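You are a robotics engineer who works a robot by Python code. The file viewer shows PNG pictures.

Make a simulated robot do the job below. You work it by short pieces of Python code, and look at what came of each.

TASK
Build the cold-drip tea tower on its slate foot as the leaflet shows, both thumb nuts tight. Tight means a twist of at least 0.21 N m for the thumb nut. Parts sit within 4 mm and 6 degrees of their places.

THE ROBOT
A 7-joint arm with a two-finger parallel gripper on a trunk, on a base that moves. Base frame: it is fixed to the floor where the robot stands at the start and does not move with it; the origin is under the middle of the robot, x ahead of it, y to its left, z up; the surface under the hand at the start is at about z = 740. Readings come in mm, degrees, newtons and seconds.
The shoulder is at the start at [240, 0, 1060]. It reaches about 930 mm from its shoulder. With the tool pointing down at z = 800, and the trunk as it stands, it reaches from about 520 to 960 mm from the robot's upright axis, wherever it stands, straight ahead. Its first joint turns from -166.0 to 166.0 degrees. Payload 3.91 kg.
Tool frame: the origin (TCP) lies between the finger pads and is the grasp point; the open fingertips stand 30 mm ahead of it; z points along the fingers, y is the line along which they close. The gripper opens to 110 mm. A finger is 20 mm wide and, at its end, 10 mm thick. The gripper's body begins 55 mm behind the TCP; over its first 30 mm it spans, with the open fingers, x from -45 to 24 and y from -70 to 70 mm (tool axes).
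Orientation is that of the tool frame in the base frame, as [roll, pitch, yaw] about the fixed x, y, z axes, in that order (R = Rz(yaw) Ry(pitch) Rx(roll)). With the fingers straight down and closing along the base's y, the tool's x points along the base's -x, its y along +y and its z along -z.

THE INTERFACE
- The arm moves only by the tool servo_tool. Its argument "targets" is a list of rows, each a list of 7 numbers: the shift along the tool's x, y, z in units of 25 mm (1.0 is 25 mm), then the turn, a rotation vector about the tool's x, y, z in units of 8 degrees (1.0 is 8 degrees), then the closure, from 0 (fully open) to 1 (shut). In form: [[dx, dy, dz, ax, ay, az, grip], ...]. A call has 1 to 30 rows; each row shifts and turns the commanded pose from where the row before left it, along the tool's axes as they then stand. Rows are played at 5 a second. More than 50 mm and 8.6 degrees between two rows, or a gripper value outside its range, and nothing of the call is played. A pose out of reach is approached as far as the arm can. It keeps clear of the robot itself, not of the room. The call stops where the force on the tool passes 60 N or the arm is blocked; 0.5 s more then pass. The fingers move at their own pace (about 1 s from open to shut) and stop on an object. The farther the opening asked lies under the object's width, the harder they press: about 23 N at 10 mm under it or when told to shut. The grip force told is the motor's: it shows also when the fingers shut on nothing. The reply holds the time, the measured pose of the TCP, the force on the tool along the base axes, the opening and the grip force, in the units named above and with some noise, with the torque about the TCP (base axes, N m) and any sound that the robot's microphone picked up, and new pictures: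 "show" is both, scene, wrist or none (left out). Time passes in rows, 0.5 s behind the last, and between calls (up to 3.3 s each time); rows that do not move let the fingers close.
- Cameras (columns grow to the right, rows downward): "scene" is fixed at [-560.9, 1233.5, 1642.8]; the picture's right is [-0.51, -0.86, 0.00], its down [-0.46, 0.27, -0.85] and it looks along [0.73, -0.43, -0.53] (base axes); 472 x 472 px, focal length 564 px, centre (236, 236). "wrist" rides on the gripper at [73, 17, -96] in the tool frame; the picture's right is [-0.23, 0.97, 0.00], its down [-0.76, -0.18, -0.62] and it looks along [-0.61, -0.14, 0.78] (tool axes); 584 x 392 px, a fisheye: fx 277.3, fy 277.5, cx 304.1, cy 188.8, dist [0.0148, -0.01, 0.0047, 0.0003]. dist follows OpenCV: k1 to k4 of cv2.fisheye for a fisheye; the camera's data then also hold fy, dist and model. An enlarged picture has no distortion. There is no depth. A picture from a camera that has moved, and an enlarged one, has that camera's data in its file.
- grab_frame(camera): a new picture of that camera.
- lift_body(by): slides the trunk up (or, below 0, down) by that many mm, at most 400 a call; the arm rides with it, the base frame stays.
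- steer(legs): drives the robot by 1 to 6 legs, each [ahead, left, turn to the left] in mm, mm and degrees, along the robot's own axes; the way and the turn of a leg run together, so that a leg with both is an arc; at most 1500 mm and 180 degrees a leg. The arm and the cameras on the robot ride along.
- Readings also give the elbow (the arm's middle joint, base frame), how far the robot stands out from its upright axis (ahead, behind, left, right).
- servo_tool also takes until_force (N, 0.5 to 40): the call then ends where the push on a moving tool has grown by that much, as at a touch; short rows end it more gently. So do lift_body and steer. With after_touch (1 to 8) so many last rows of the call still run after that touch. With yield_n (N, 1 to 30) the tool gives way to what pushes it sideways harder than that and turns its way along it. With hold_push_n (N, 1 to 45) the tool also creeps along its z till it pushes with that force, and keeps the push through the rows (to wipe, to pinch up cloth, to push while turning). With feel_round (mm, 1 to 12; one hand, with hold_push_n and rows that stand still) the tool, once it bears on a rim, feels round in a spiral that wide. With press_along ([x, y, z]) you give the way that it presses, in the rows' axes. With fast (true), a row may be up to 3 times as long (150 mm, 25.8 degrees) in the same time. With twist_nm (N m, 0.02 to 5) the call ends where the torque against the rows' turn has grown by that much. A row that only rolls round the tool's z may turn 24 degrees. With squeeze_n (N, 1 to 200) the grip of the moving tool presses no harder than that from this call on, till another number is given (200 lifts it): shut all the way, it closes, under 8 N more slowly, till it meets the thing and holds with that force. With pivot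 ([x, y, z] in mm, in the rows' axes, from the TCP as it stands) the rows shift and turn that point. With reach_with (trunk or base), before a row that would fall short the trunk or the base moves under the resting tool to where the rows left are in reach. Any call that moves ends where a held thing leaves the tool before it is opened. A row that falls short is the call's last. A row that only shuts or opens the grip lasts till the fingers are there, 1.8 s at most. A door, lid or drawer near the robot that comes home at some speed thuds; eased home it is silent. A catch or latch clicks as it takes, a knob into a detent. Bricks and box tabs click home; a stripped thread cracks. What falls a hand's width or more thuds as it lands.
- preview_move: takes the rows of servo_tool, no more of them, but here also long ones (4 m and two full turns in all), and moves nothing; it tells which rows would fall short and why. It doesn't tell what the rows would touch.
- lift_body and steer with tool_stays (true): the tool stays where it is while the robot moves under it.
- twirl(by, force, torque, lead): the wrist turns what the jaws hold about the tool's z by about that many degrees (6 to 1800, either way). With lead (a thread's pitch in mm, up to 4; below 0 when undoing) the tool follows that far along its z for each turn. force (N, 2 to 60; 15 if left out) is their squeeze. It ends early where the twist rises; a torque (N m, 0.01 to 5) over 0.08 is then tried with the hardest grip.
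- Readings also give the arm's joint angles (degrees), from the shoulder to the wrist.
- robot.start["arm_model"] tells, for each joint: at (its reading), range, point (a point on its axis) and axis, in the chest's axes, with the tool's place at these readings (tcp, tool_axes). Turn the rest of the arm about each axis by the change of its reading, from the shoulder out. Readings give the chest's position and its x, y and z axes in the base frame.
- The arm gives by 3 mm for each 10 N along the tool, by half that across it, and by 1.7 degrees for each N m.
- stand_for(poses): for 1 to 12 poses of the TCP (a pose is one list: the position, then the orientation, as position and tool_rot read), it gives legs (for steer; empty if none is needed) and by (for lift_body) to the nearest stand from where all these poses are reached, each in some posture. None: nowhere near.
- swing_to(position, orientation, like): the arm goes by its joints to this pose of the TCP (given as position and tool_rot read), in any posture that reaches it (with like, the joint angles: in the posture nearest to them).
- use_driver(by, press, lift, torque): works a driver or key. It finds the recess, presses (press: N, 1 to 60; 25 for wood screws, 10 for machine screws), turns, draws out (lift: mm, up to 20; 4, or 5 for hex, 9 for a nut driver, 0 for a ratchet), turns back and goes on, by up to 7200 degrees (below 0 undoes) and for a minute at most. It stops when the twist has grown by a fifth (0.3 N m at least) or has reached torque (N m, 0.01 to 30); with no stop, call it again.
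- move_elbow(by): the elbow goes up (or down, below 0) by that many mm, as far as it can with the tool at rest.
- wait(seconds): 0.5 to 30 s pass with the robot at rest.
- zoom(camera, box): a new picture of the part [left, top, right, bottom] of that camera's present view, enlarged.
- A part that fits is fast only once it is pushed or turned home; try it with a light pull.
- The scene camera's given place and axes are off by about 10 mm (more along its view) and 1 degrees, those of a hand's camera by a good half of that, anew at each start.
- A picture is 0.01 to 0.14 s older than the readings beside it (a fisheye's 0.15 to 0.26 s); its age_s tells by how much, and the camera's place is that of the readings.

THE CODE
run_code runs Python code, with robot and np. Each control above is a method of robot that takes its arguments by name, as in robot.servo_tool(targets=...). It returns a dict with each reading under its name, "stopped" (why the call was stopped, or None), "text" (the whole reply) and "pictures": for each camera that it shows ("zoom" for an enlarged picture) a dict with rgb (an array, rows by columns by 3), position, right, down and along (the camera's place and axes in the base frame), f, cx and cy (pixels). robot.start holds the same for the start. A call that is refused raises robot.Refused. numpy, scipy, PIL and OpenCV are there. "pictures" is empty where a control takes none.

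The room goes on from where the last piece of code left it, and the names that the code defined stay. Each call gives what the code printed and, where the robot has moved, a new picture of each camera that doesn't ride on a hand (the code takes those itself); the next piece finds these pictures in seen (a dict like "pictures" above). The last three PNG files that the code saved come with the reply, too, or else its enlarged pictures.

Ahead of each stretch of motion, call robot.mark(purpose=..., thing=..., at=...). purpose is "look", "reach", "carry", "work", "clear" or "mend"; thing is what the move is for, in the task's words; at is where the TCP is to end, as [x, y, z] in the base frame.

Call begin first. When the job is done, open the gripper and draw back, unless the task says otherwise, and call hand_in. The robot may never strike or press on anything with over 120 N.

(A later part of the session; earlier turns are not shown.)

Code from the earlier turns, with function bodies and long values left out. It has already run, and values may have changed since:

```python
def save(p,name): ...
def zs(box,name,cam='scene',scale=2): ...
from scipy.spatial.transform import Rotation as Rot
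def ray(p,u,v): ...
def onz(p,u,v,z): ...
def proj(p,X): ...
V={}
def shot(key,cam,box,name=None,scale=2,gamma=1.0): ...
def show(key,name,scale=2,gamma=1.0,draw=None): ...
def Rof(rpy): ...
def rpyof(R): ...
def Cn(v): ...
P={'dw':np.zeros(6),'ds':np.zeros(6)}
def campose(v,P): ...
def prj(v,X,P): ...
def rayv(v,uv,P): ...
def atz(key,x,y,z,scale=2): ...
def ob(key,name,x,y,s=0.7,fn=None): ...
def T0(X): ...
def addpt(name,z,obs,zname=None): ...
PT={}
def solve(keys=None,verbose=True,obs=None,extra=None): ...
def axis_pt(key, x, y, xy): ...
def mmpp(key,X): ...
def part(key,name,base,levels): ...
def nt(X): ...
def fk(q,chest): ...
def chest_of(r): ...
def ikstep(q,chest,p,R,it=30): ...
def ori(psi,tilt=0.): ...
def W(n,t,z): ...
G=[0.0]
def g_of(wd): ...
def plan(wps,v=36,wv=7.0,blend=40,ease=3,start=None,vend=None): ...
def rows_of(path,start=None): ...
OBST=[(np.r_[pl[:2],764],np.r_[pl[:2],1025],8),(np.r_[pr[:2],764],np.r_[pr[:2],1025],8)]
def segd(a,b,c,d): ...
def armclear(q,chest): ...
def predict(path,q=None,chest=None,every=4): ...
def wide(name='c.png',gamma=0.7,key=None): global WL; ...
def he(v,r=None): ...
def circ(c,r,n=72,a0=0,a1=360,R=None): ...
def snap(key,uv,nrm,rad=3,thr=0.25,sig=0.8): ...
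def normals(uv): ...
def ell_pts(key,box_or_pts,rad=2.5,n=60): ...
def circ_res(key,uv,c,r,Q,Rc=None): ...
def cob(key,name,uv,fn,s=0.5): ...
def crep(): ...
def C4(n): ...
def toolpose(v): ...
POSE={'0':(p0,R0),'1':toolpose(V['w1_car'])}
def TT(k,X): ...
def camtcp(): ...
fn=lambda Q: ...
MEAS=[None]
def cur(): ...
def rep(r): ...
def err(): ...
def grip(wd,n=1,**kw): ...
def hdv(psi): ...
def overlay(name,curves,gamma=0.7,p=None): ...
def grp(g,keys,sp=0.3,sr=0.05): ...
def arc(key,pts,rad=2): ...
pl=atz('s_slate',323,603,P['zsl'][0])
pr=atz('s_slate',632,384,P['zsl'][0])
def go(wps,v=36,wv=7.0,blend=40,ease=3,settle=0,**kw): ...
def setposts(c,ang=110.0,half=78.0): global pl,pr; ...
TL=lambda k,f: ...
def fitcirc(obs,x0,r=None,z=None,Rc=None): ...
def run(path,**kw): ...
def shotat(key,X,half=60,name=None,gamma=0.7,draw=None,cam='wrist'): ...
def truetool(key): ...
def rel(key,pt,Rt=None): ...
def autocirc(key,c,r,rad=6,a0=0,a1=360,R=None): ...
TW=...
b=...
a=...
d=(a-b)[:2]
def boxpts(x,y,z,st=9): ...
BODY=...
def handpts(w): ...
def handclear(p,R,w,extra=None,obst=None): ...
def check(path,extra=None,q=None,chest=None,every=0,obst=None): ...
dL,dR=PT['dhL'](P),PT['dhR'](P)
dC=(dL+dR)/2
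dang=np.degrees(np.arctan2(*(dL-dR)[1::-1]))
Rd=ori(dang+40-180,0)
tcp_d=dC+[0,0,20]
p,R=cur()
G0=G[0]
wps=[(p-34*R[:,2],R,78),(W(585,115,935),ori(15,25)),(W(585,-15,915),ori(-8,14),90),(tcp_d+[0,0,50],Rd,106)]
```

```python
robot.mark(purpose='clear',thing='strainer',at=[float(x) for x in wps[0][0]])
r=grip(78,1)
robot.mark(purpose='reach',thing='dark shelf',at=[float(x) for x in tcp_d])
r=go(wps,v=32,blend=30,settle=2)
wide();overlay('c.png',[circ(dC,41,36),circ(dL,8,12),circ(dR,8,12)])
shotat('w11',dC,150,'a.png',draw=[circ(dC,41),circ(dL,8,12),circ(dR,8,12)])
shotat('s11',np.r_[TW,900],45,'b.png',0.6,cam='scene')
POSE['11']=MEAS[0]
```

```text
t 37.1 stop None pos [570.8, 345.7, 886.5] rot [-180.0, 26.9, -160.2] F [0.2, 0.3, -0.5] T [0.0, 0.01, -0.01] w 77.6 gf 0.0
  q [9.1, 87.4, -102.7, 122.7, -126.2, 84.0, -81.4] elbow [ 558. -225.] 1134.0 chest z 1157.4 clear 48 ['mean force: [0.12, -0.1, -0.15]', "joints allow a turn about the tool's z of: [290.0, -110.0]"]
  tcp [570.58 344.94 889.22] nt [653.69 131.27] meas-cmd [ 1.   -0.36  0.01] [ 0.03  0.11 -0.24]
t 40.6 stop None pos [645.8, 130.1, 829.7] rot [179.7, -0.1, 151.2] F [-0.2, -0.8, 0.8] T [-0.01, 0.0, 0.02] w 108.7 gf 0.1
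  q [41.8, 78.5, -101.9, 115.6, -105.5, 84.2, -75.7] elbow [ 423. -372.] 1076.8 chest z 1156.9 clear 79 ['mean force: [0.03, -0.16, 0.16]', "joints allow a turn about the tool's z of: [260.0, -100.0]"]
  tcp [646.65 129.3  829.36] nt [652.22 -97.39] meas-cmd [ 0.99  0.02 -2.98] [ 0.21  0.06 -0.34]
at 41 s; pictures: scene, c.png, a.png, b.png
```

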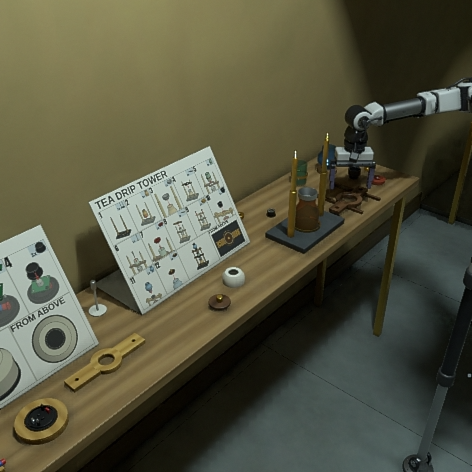

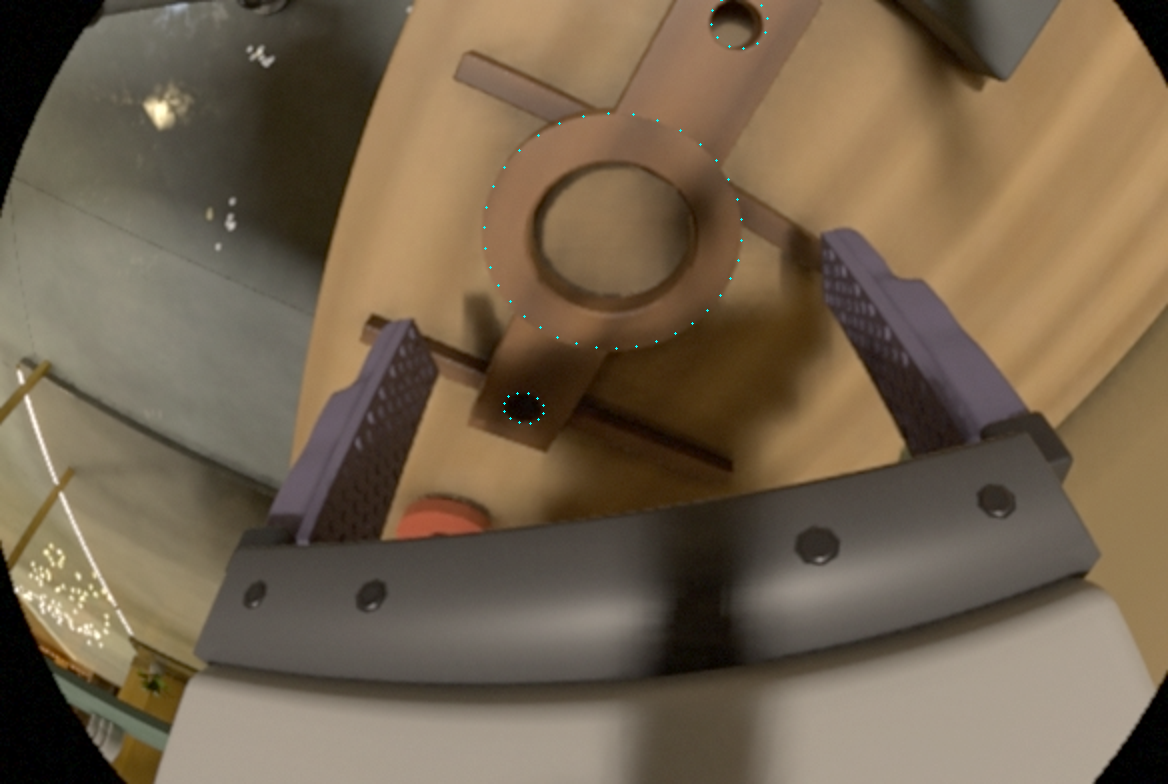

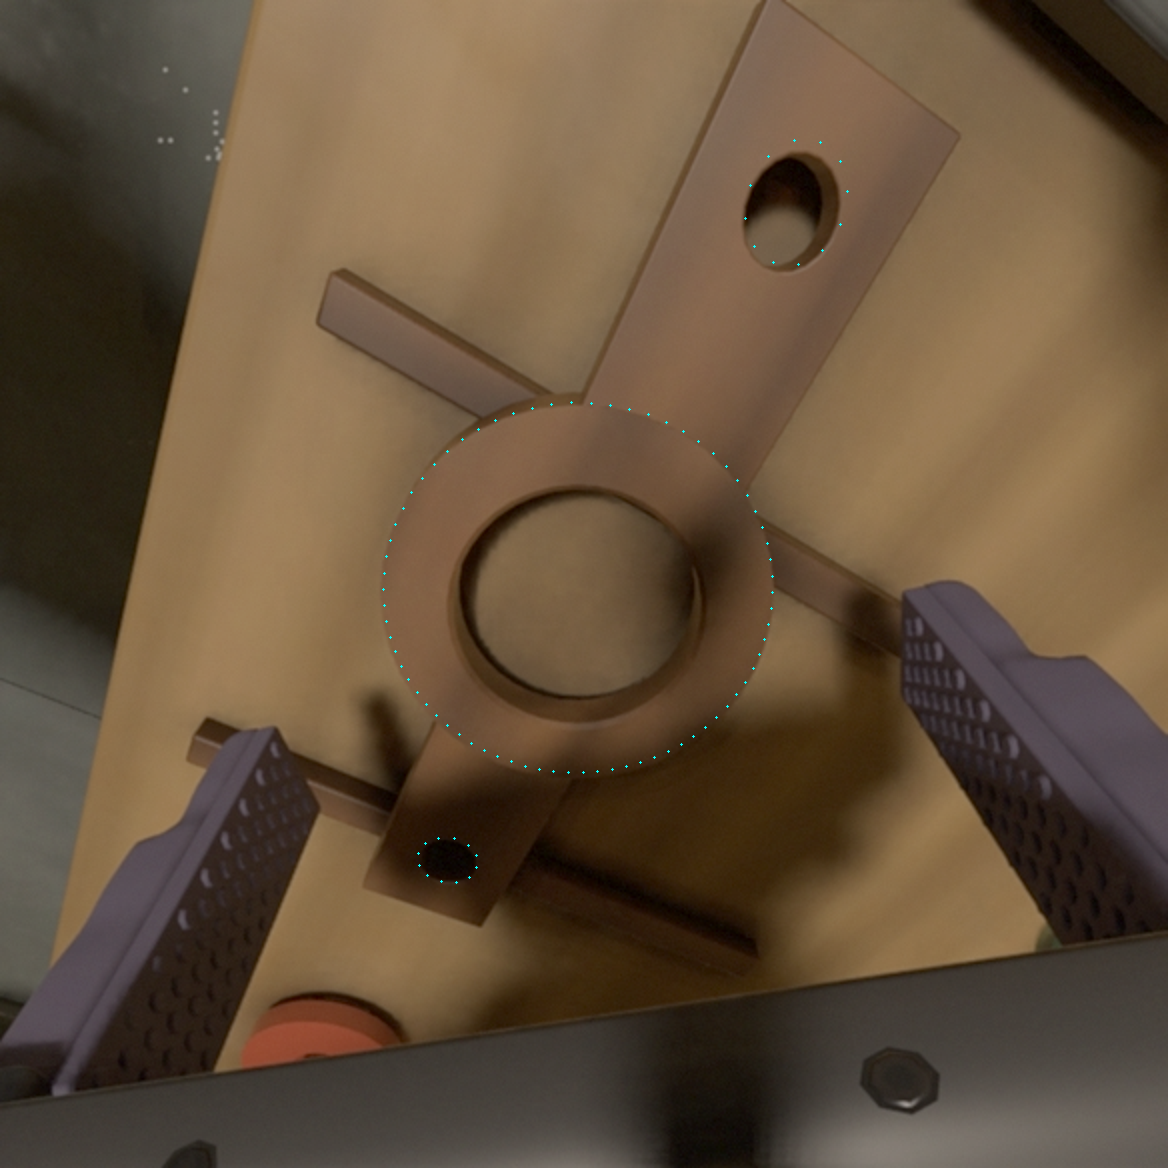

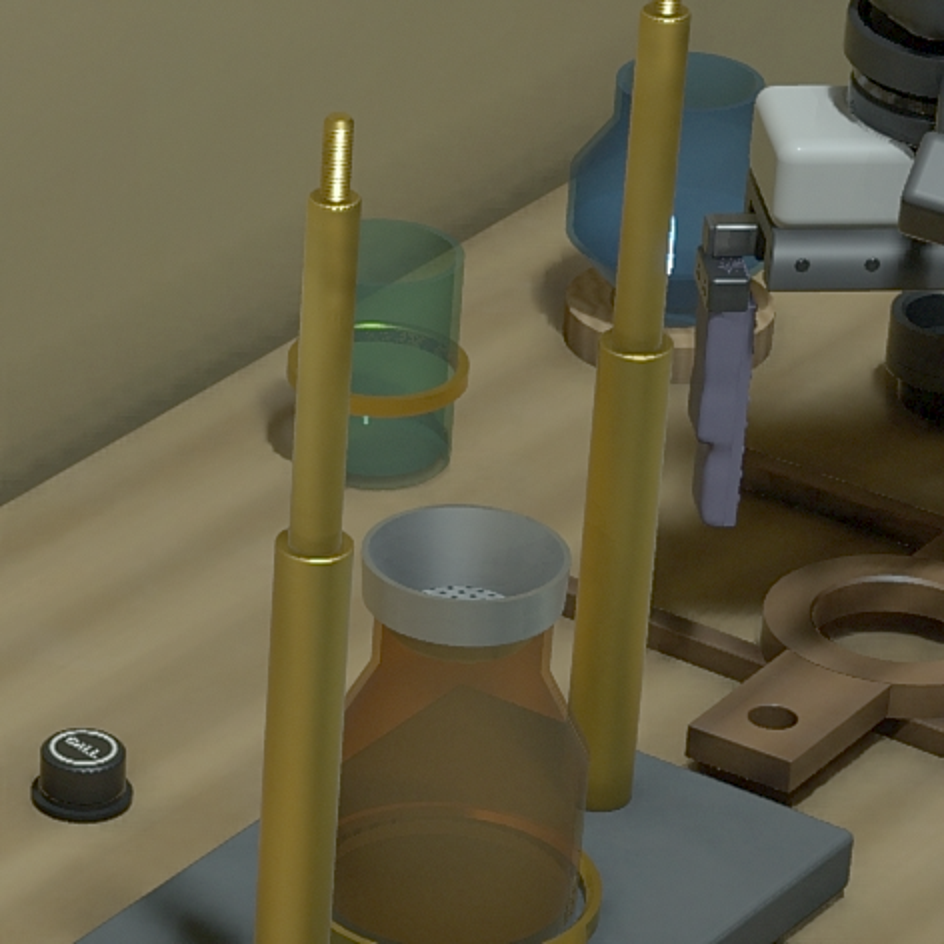

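```python
P['dr']=np.array([7.6,41.,27])
def DH(n): return lambda Q:(PT[n](Q),Q['dr'][0])
cob('w11','dhL',ell_pts('w11',[(743,222),(760,175),(800,152),(832,170),(839,205),(820,252),(783,272),(753,256)]),DH('dhL'))
shotat('w11b',dR,50);cob('w11b','dhR',ell_pts('w11b',autocirc('w11b',dR,7.6,7)*2),DH('dhR'))
cob('w11','dring',np.r_[autocirc('w11',dC,41,3,150,262),autocirc('w11',dC,41,3,-30,75)],lambda Q:(PT['dc'](Q),Q['dr'][1]))
for n,xy in dict(dcBL=(960,135),dcFR=(363,887),stLF1=(333,273),stLF2=(317,322)).items(): ob('w11',n,*xy,0.8,PT[n])
grp('g11',['w11','w11b'],1.0,0.12)
for g in('g0','g4','g5','g6','g7'): grp(g,[],1.0,0.12)
SD=solve()
for k in ['dw','ds','g11','zsl','ring','dr','dhL','dhR','dc','zdk','zst']: print(k,P[k],SD[k])
dL,dR=PT['dhL'](P),PT['dhR'](P);dC=(dL+dR)/2;dang=np.degrees(np.arctan2(*(dL-dR)[1::-1]));print(dC,dang,np.linalg.norm(dL-dR))
show('w11b','a.png',gamma=0.5,draw=[(prj(V['w11b'],circ(dR,P['dr'][0]),P)-.5,'cyan')])
tcp_d=np.r_[PT['dc'](P)[:2],dC[2]+20];Rd=ori(dang+40-180,0)
pc,Rc=rel('w11',tcp_d,Rd);print(pc,cur()[0],truetool('w11')[0])
r=go([(pc+[0,0,16],Rc,102)],v=15,ease=1)
r=go([(pc,Rc)],v=5,ease=0,until_force=4,settle=1)
wide()
shotat('s12',dC,40,'b.png',0.6,cam='scene')
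```

```text
rms 0.588303149939984
 big s_hand r2 [0.4  1.97]
 big w0_fing r4 [-1.42 -2.78]
 big w0_dark dcFR [0.21 1.92]
 big w0_dark dc [-0.43  3.2 ]
dw [-1.87  0.05  2.94  0.2  -0.27  0.09] [0.23 0.51 0.54 0.08 0.1  0.07]
ds [  5.66   5.12 -12.3   -0.2   -1.14  -0.04] [3.07 1.73 1.9  0.06 0.11 0.05]
g11 [-0.45  1.15  0.8  -0.07  0.01 -0.07] [0.55 0.59 0.49 0.11 0.11 0.09]
zsl [761.56] [0.73]
ring [580.1  348.16 769.36  44.  ] [0.41 0.4  0.7  0.08]
dr [  7.56  41.68 240.02] [0.03 0.14  nan]
dhL [616.96 201.18] [0.53 0.41]
dhR [674.13  57.18] [0.73 0.58]
dc [645.39 129.3 ] [0.62 0.47]
zdk [762.23] [0.76]
zst [749.76] [0.81]
[645.54 129.18 762.23] 111.65407861255039 154.93427014715255
[644.92 128.31 784.36] [645.66 129.28 832.34] [646.13 130.27 830.2 ]
t 42.3 stop None pos [646.3, 127.8, 796.3] rot [179.8, -0.1, 151.9] F [-0.4, -0.3, 0.4] T [0.01, 0.01, -0.02] w 101.8 gf 0.0
  q [41.8, 77.1, -104.8, 114.0, -107.9, 82.0, -76.7] elbow [ 422. -374.] 1059.3 chest z 1149.7 clear 81 ["joints allow a turn about the tool's z of: [270.0, -100.0]"]
  tcp [645.85 127.94 795.73] nt [651.   -98.39] meas-cmd [ 0.92 -0.36 -4.63] [ 0.24  0.05 -0.21]
t 43.6 stop None pos [645.7, 128.2, 782.6] rot [179.8, -0.1, 151.9] F [-0.3, 0.1, 0.1] T [-0.03, 0.0, -0.04] w 101.8 gf 0.1
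  q [41.7, 76.2, -106.4, 113.2, -109.3, 80.8, -76.8] elbow [ 422. -374.] 1057.1 chest z 1149.6 clear 81 ["joints allow a turn about the tool's z of: [270.0, -100.0]"]
  tcp [645.08 127.44 781.94] nt [650.11 -98.61] meas-cmd [ 0.16 -0.87 -2.42] [ 0.28  0.11 -0.17]
at 44 s; pictures: scene, a.png, c.png, b.png
```

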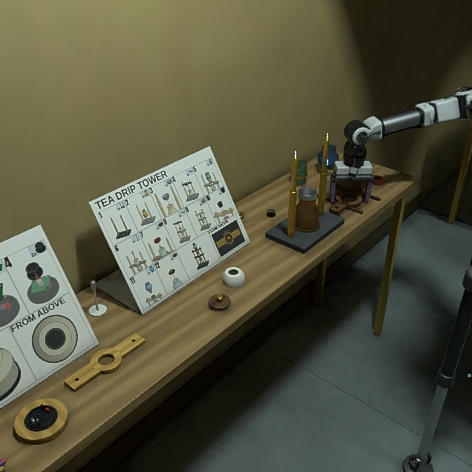

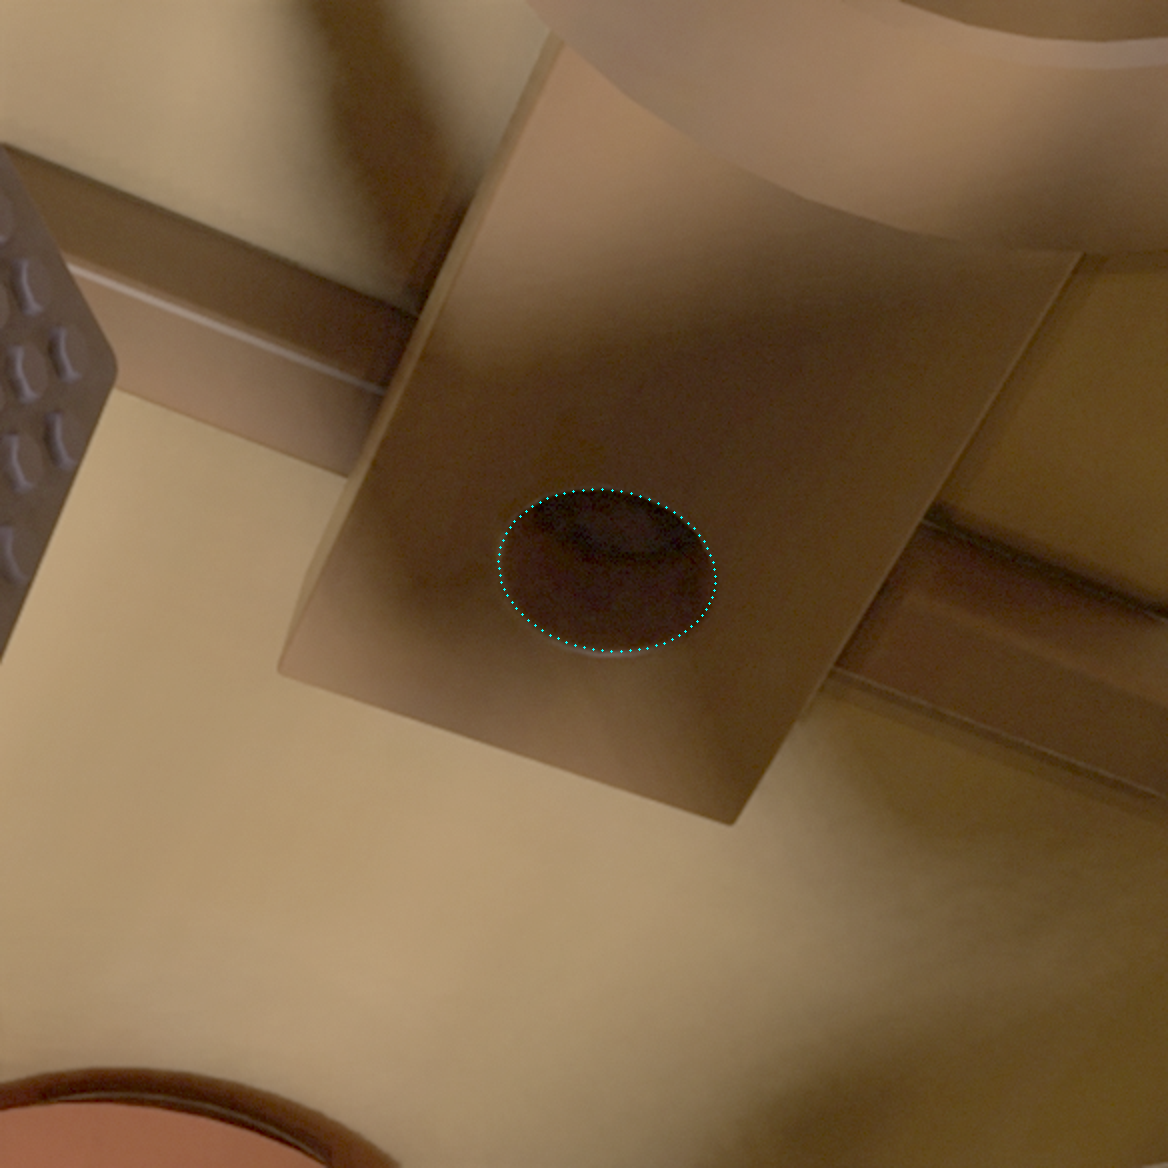

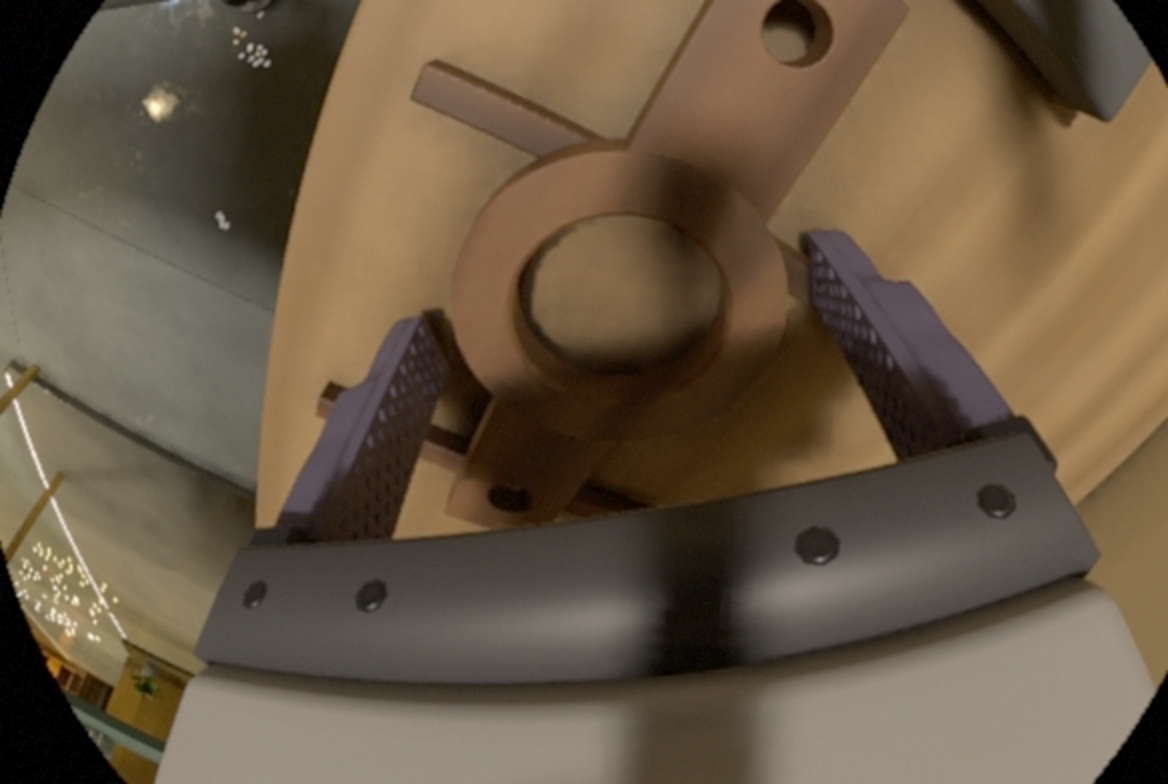

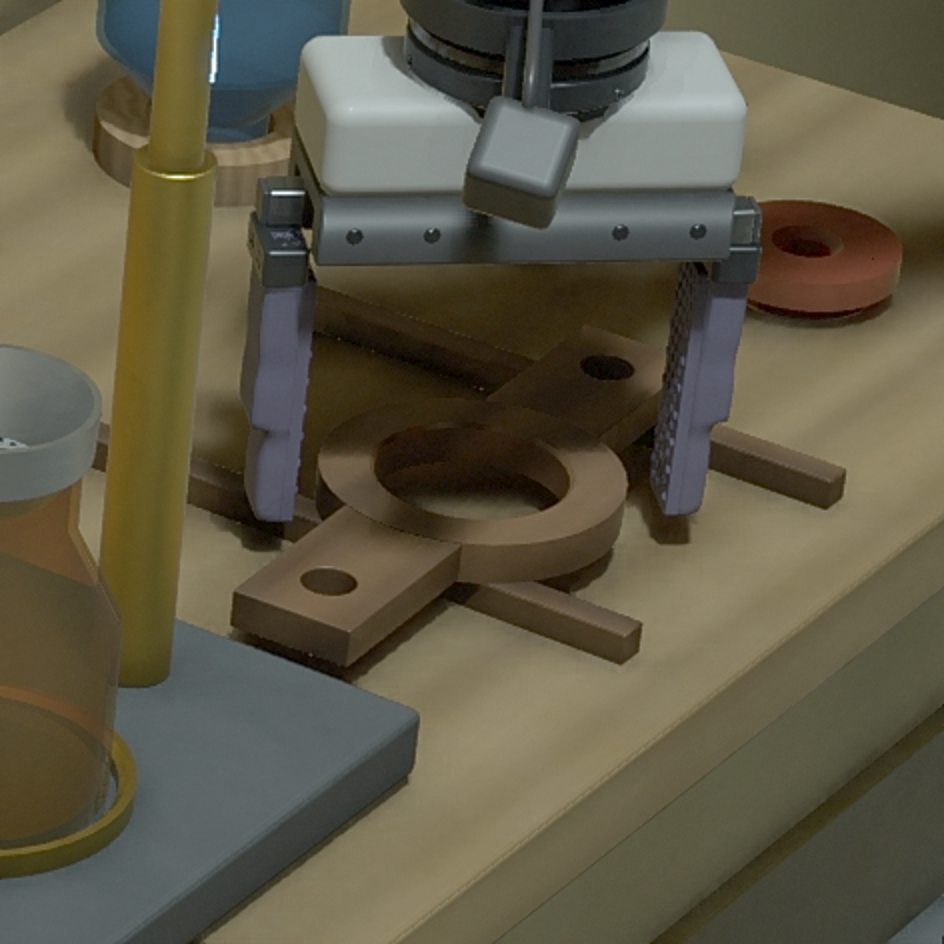

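```python
r=grip(60,2)
wide(None);POSE['13']=MEAS[0]
shotat('w13L',dL,45);shotat('w13R',dR,45);shotat('w13C',dC,110)
eL=ell_pts('w13L',autocirc('w13L',dL,7.56,25)*2);eR=ell_pts('w13R',autocirc('w13R',dR,7.56,14)*2)
show('w13L','a.png',gamma=0.6,draw=[(eL-.5,'red'),(prj(V['w13L'],circ(dL,7.56),P)-.5,'cyan')])
show('w13R','b.png',gamma=0.45,draw=[(eR-.5,'red'),(prj(V['w13R'],circ(dR,7.56),P)-.5,'cyan')])
TW=P['ring'][:2].copy()
ang=np.degrees(np.arctan2(*((PT['slFL'](P)+PT['slBL'](P))-(PT['slFR'](P)+PT['slBR'](P)))[1::-1]));print('slate angle',ang)
setposts(TW,ang,77.5);print(pl,pr)
for n,k,(x,y,w_),pp in [('L sh1','s_car',(452,602,88),pl),('L sh2','s_car',(475,212,59),pl),('L top','s_car',(479,122,33),pl),('R sh1','s_posts',(542,371,57),pr),('R sh2','s_posts',(565,120,37),pr),('R top','s_posts',(569,63,21),pr)]:
    z,m=axis_pt(k,x,y,pp);print(n,z,m,w_*mmpp(k,[*pp,z]))
```

```text
t 44.6 stop None pos [645.7, 128.1, 782.6] rot [179.8, -0.1, 151.8] F [0.6, -0.3, -0.5] T [-0.01, 0.03, 0.01] w 82.8 gf 23.0
  q [41.7, 76.2, -106.4, 113.2, -109.3, 80.8, -76.8] elbow [ 422. -374.] 1057.1 chest z 1149.7 clear 81 ['mean force: [-0.23, -0.02, 0.22]', "joints allow a turn about the tool's z of: [270.0, -100.0]"]
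  tcp [645.03 127.45 782.  ] nt [650.07 -98.58] meas-cmd [ 0.11 -0.86 -2.36] [ 0.29  0.14 -0.19]
slate angle 110.09811407533316
[553.47 420.94] [606.73 275.38]
L sh1 909.6258449683291 -1.524626157682723 20.629852097996608
L sh2 1009.2822764706365 -2.301054856344644 13.357035906592634
L top 1031.3040609197546 -2.1808039851863597 7.412257058152155
R sh1 908.5249478983885 -1.5028665523552733 21.325499065006092
R sh2 1009.0570999846431 -2.4253976710551814 13.392736829978102
R top 1030.955377209501 -2.193279816016422 7.545633542344715
at 45 s; pictures: scene, a.png, b.png
```

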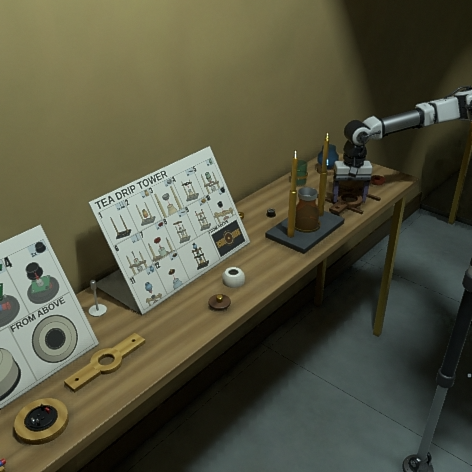

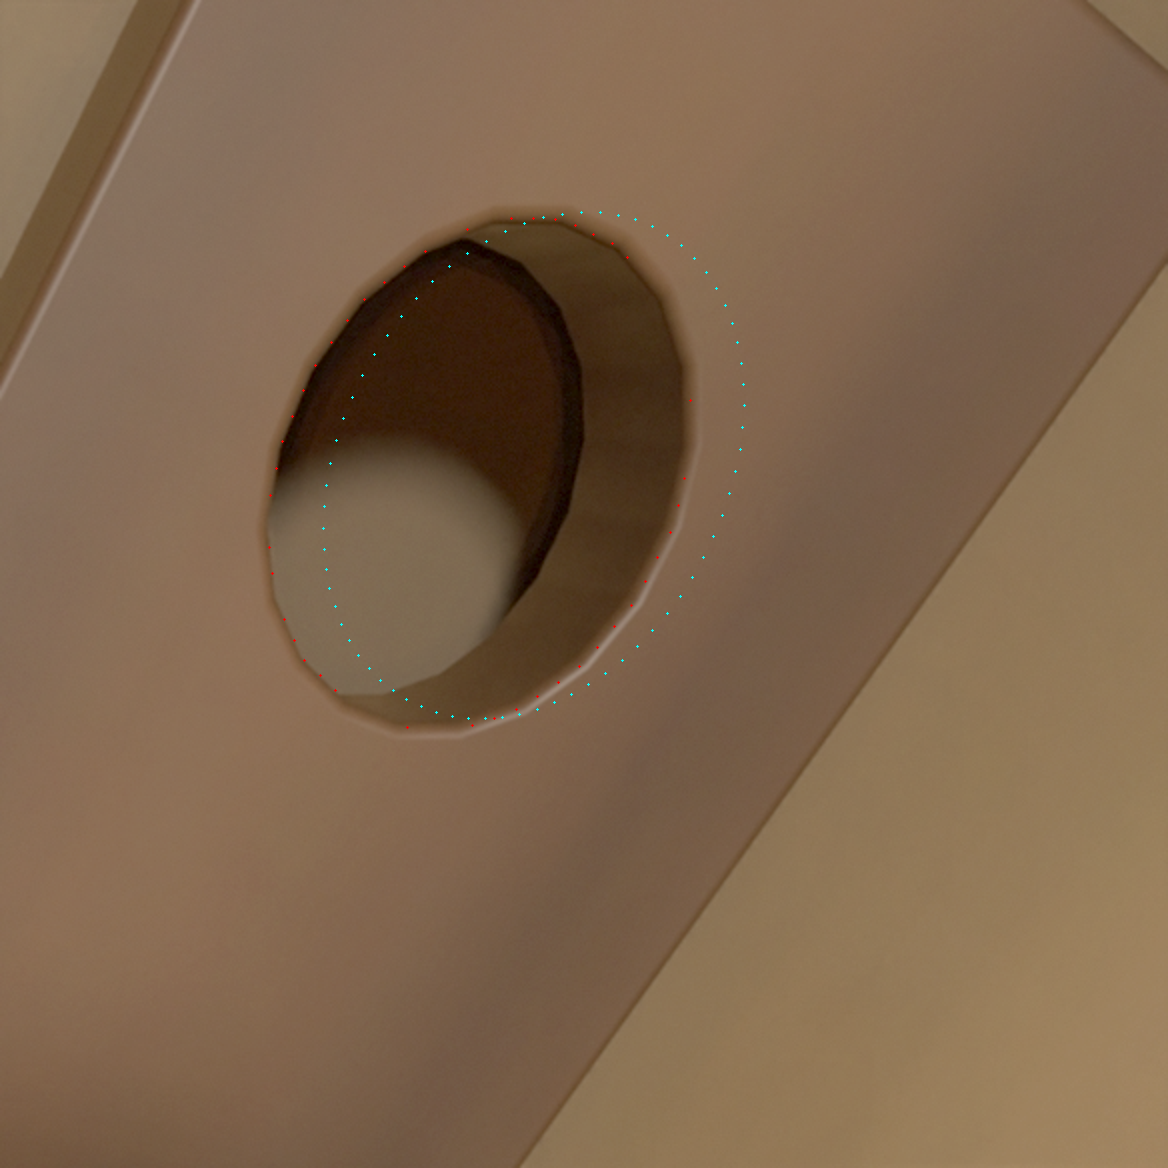

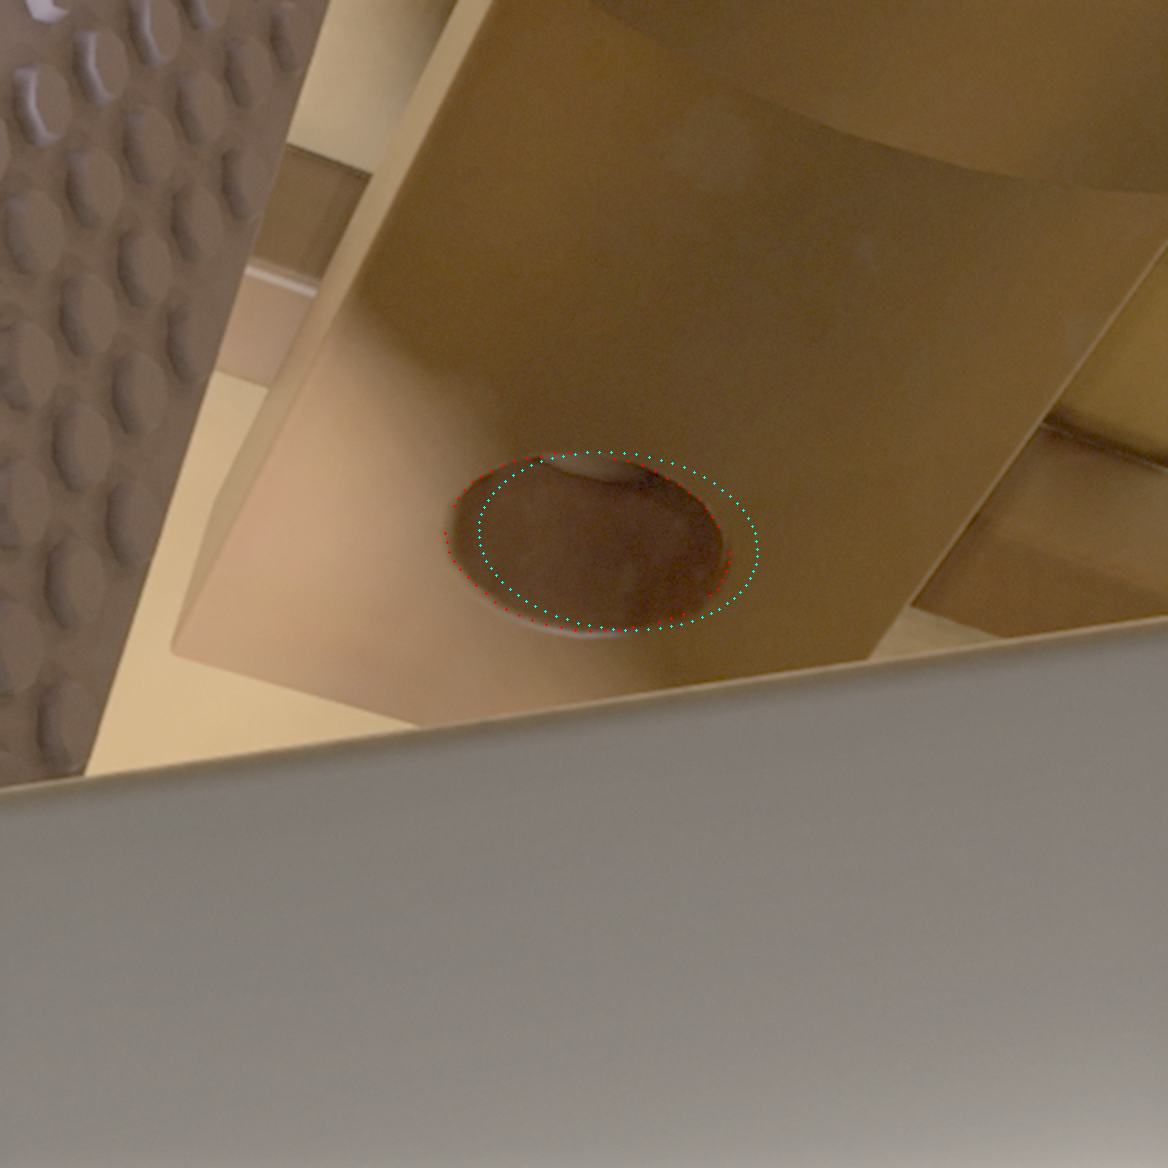

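```python
pT,RT=POSE['13']
hL=fitcirc([('w13L',eL)],[*dL,7.56],z=dL[2]);hR=fitcirc([('w13R',eR)],[*dR,7.56],z=dR[2])
hLt=(hL[:3]-pT)@RT;hRt=(hR[:3]-pT)@RT;print(hLt,hRt,np.linalg.norm(hLt-hRt),(hLt+hRt)/2)
def yawof(v): return np.degrees(np.arctan2(v[1],v[0]))
dy=ang-yawof(hL[:2]-hR[:2]);Rz=lambda a:Rot.from_euler('z',a,degrees=True).as_matrix()
OBST[:]=[(np.r_[x,764],np.r_[x,1027],6) for x in(pl,pr)]+[(np.r_[x,764],np.r_[x,900],10.5) for x in(pl,pr)]+[(np.r_[TW,764],np.r_[TW,848],38)]
p,R=cur();Rp=Rz(dy)@R
hc=(hLt+hRt)/2
tgt=np.r_[TW,1031+12+12.4]-Rz(dy)@RT@hc+(p-pT)*[0.5,0.5,1]
u=(hLt-hRt)/np.linalg.norm(hLt-hRt);Rs=np.c_[u,np.cross([0,0,1],u),[0,0,1]]
SHELF=hc+boxpts((-98,98),(-18,18),(0,12.5))@Rs.T
wps=[(np.r_[p[:2],tgt[2]+14],R),(tgt+[0,0,14],Rp),(tgt,Rp)]
pth=plan(wps,v=34,blend=30);check(pth,SHELF)
c=min(handclear(a,b,83,SHELF) for a,b,g in pth)
robot.mark(purpose='carry',thing='dark shelf',at=[float(x) for x in tgt-[0,0,134]])
if c>8:
    r=go(wps,v=34,blend=30,settle=2);POSE['14']=MEAS[0]
    wide();
    shotat('w14L',TT('14',hLt),50,'a.png',draw=[circ([*pl,1031],3.7,24),circ([*pl,1009],6.7,24)])
    shotat('s14',np.r_[TW,1035],42,'b.png',0.6,cam='scene')
```

```text
fit [615.9  199.58 762.23   7.65] rms 0.79 n 43
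   fit [673.08  55.78 762.23   7.56] rms 0.79 n 51
[59.65 49.84 20.  ] [-58.57 -50.01  19.56] 154.75070215296773 [ 0.54 -0.09 19.78]
rows 20 hand clear [42 42 42 42 42 42 46 46 46 46 44 31 26 26 26 27 27 23 17 12]
min clear 82
t 49.1 stop None pos [582.8, 348.3, 1075.2] rot [180.0, 0.1, 150.2] F [0.3, 0.0, -1.1] T [0.01, -0.01, 0.02] w 82.8 gf 23.3
  q [7.9, 104.8, -82.3, 102.7, -74.0, 94.0, -54.0] elbow [ 549. -213.] 1247.6 chest z 1148.2 clear 144 ['mean force: [-0.53, 0.21, -0.56]', "joints allow a turn about the tool's z of: [230.0, -120.0]"]
  tcp [ 581.97  346.29 1076.12] nt [664.86 128.68] meas-cmd [ 1.39 -2.06 -1.41] [ 0.26 -0.17 -0.15]
at 49 s; pictures: scene, c.png, a.png, b.png
```

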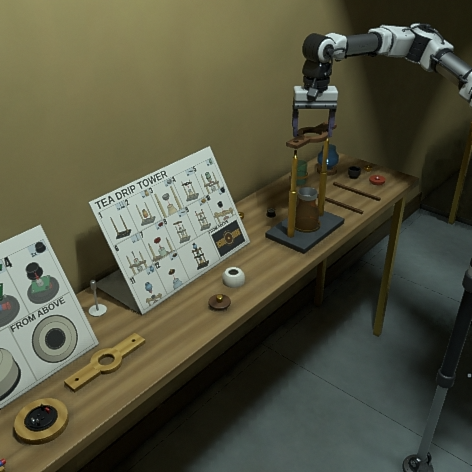

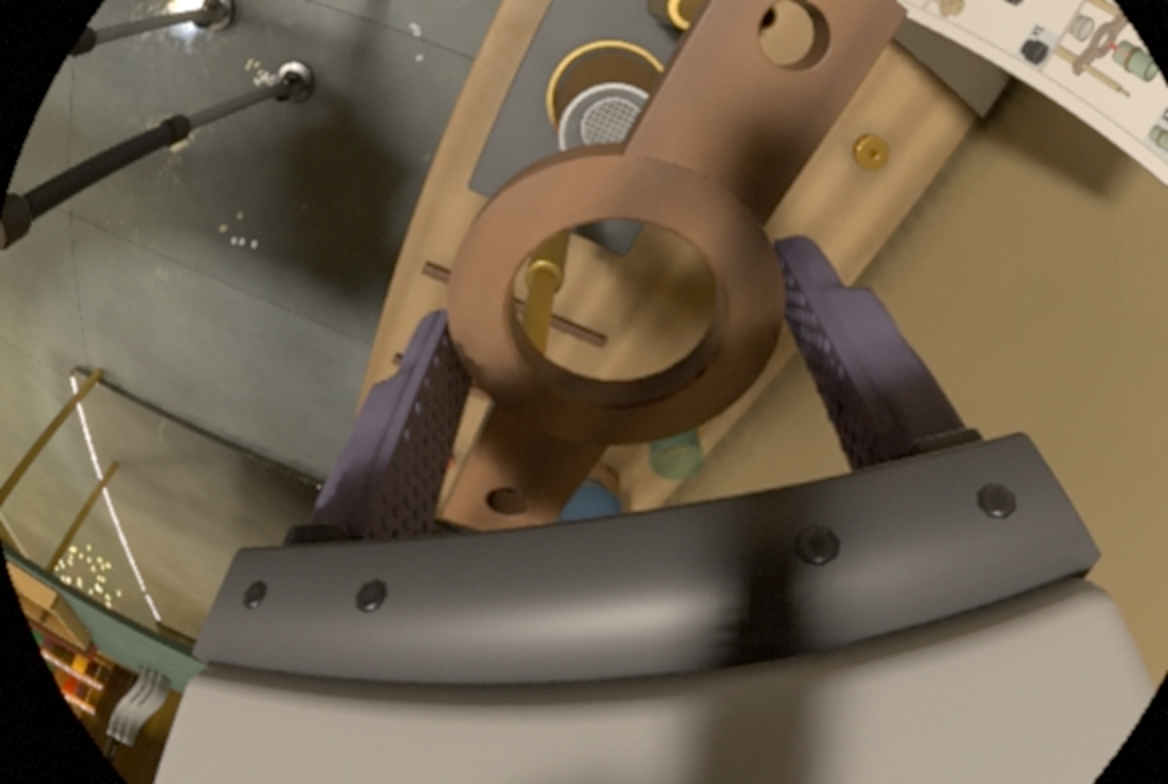

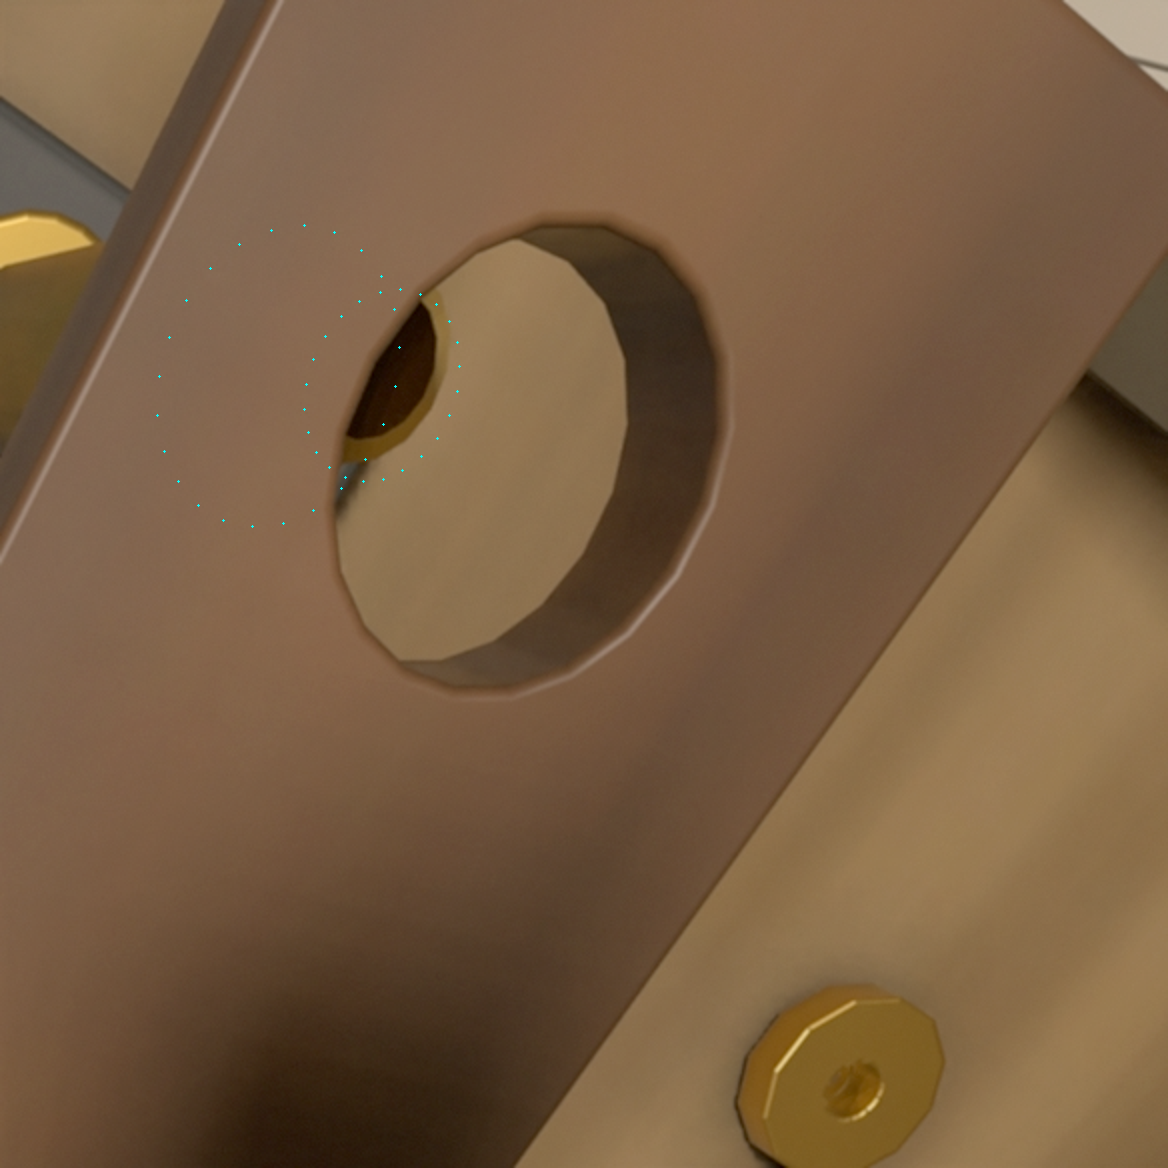

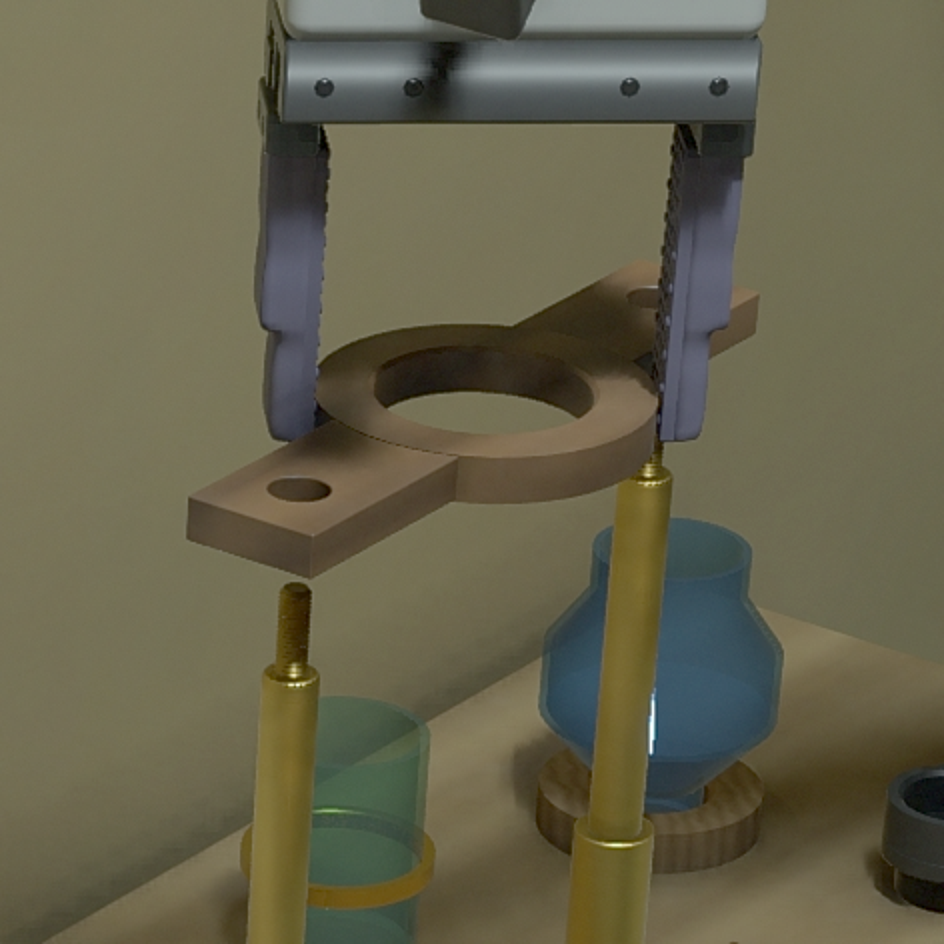

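```python
pT,RT=POSE['14']
shotat('w14R',TT('14',hRt),45);shotat('w14P',np.r_[pr,909],40,'a.png',draw=[circ([*pr,909],10.3,36)])
eL=ell_pts('w14L',[(335,520),(365,385),(450,275),(560,222),(665,258),(720,390),(680,570),(570,672),(460,688),(370,635)],rad=4)
hL=fitcirc([('w14L',eL)],[*TT('14',hLt),7.56],z=TT('14',hLt)[2])
eR=ell_pts('w14R',autocirc('w14R',TT('14',hRt),7.56,6)*2);hR=fitcirc([('w14R',eR)],[*TT('14',hRt),7.56],z=TT('14',hRt)[2])
tip=fitcirc([('w14L',arc('w14L',[(438,292),(450,330),(447,375),(425,420),(392,450),(350,463)],3))],[*pl,1030.3,3.75],z=1030.3,r=3.75)
print('hole-tip',hL[:2]-tip[:2],'hR-pr',hR[:2]-pr,'tip-pl',tip[:2]-pl)
for n,xy,pp in[('hL',(298.5,488.5),hL),('tipL',(295,590),tip),('shL',(290,677),tip),('shR',(648,477),np.r_[pr,0]),('hR',(655,296),hR)]: print(n,axis_pt('s14',*xy,pp[:2]))
show('w14R','b.png',gamma=0.5,draw=[(eR-.5,'red')])
```

```text
fit [ 554.97  419.11 1056.16    7.66] rms 0.72 n 50
   fit [ 608.1   273.85 1056.52    7.55] rms 0.47 n 56
   fit [ 552.4   421.14 1030.3     3.75] rms 0.57 n 29
hole-tip [ 2.56 -2.04] hR-pr [ 1.37 -1.53] tip-pl [-1.07  0.2 ]
hL (np.float64(1055.4936522764835), array(-1.1))
tipL (np.float64(1031.2589212423222), array(-1.62))
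shL (np.float64(1008.9009621629061), array(-1.47))
shR (np.float64(1008.4866640229752), array(-2.88))
hR (np.float64(1055.8861971403185), array(-0.63))
at 49 s; pictures: a.png, b.png
```

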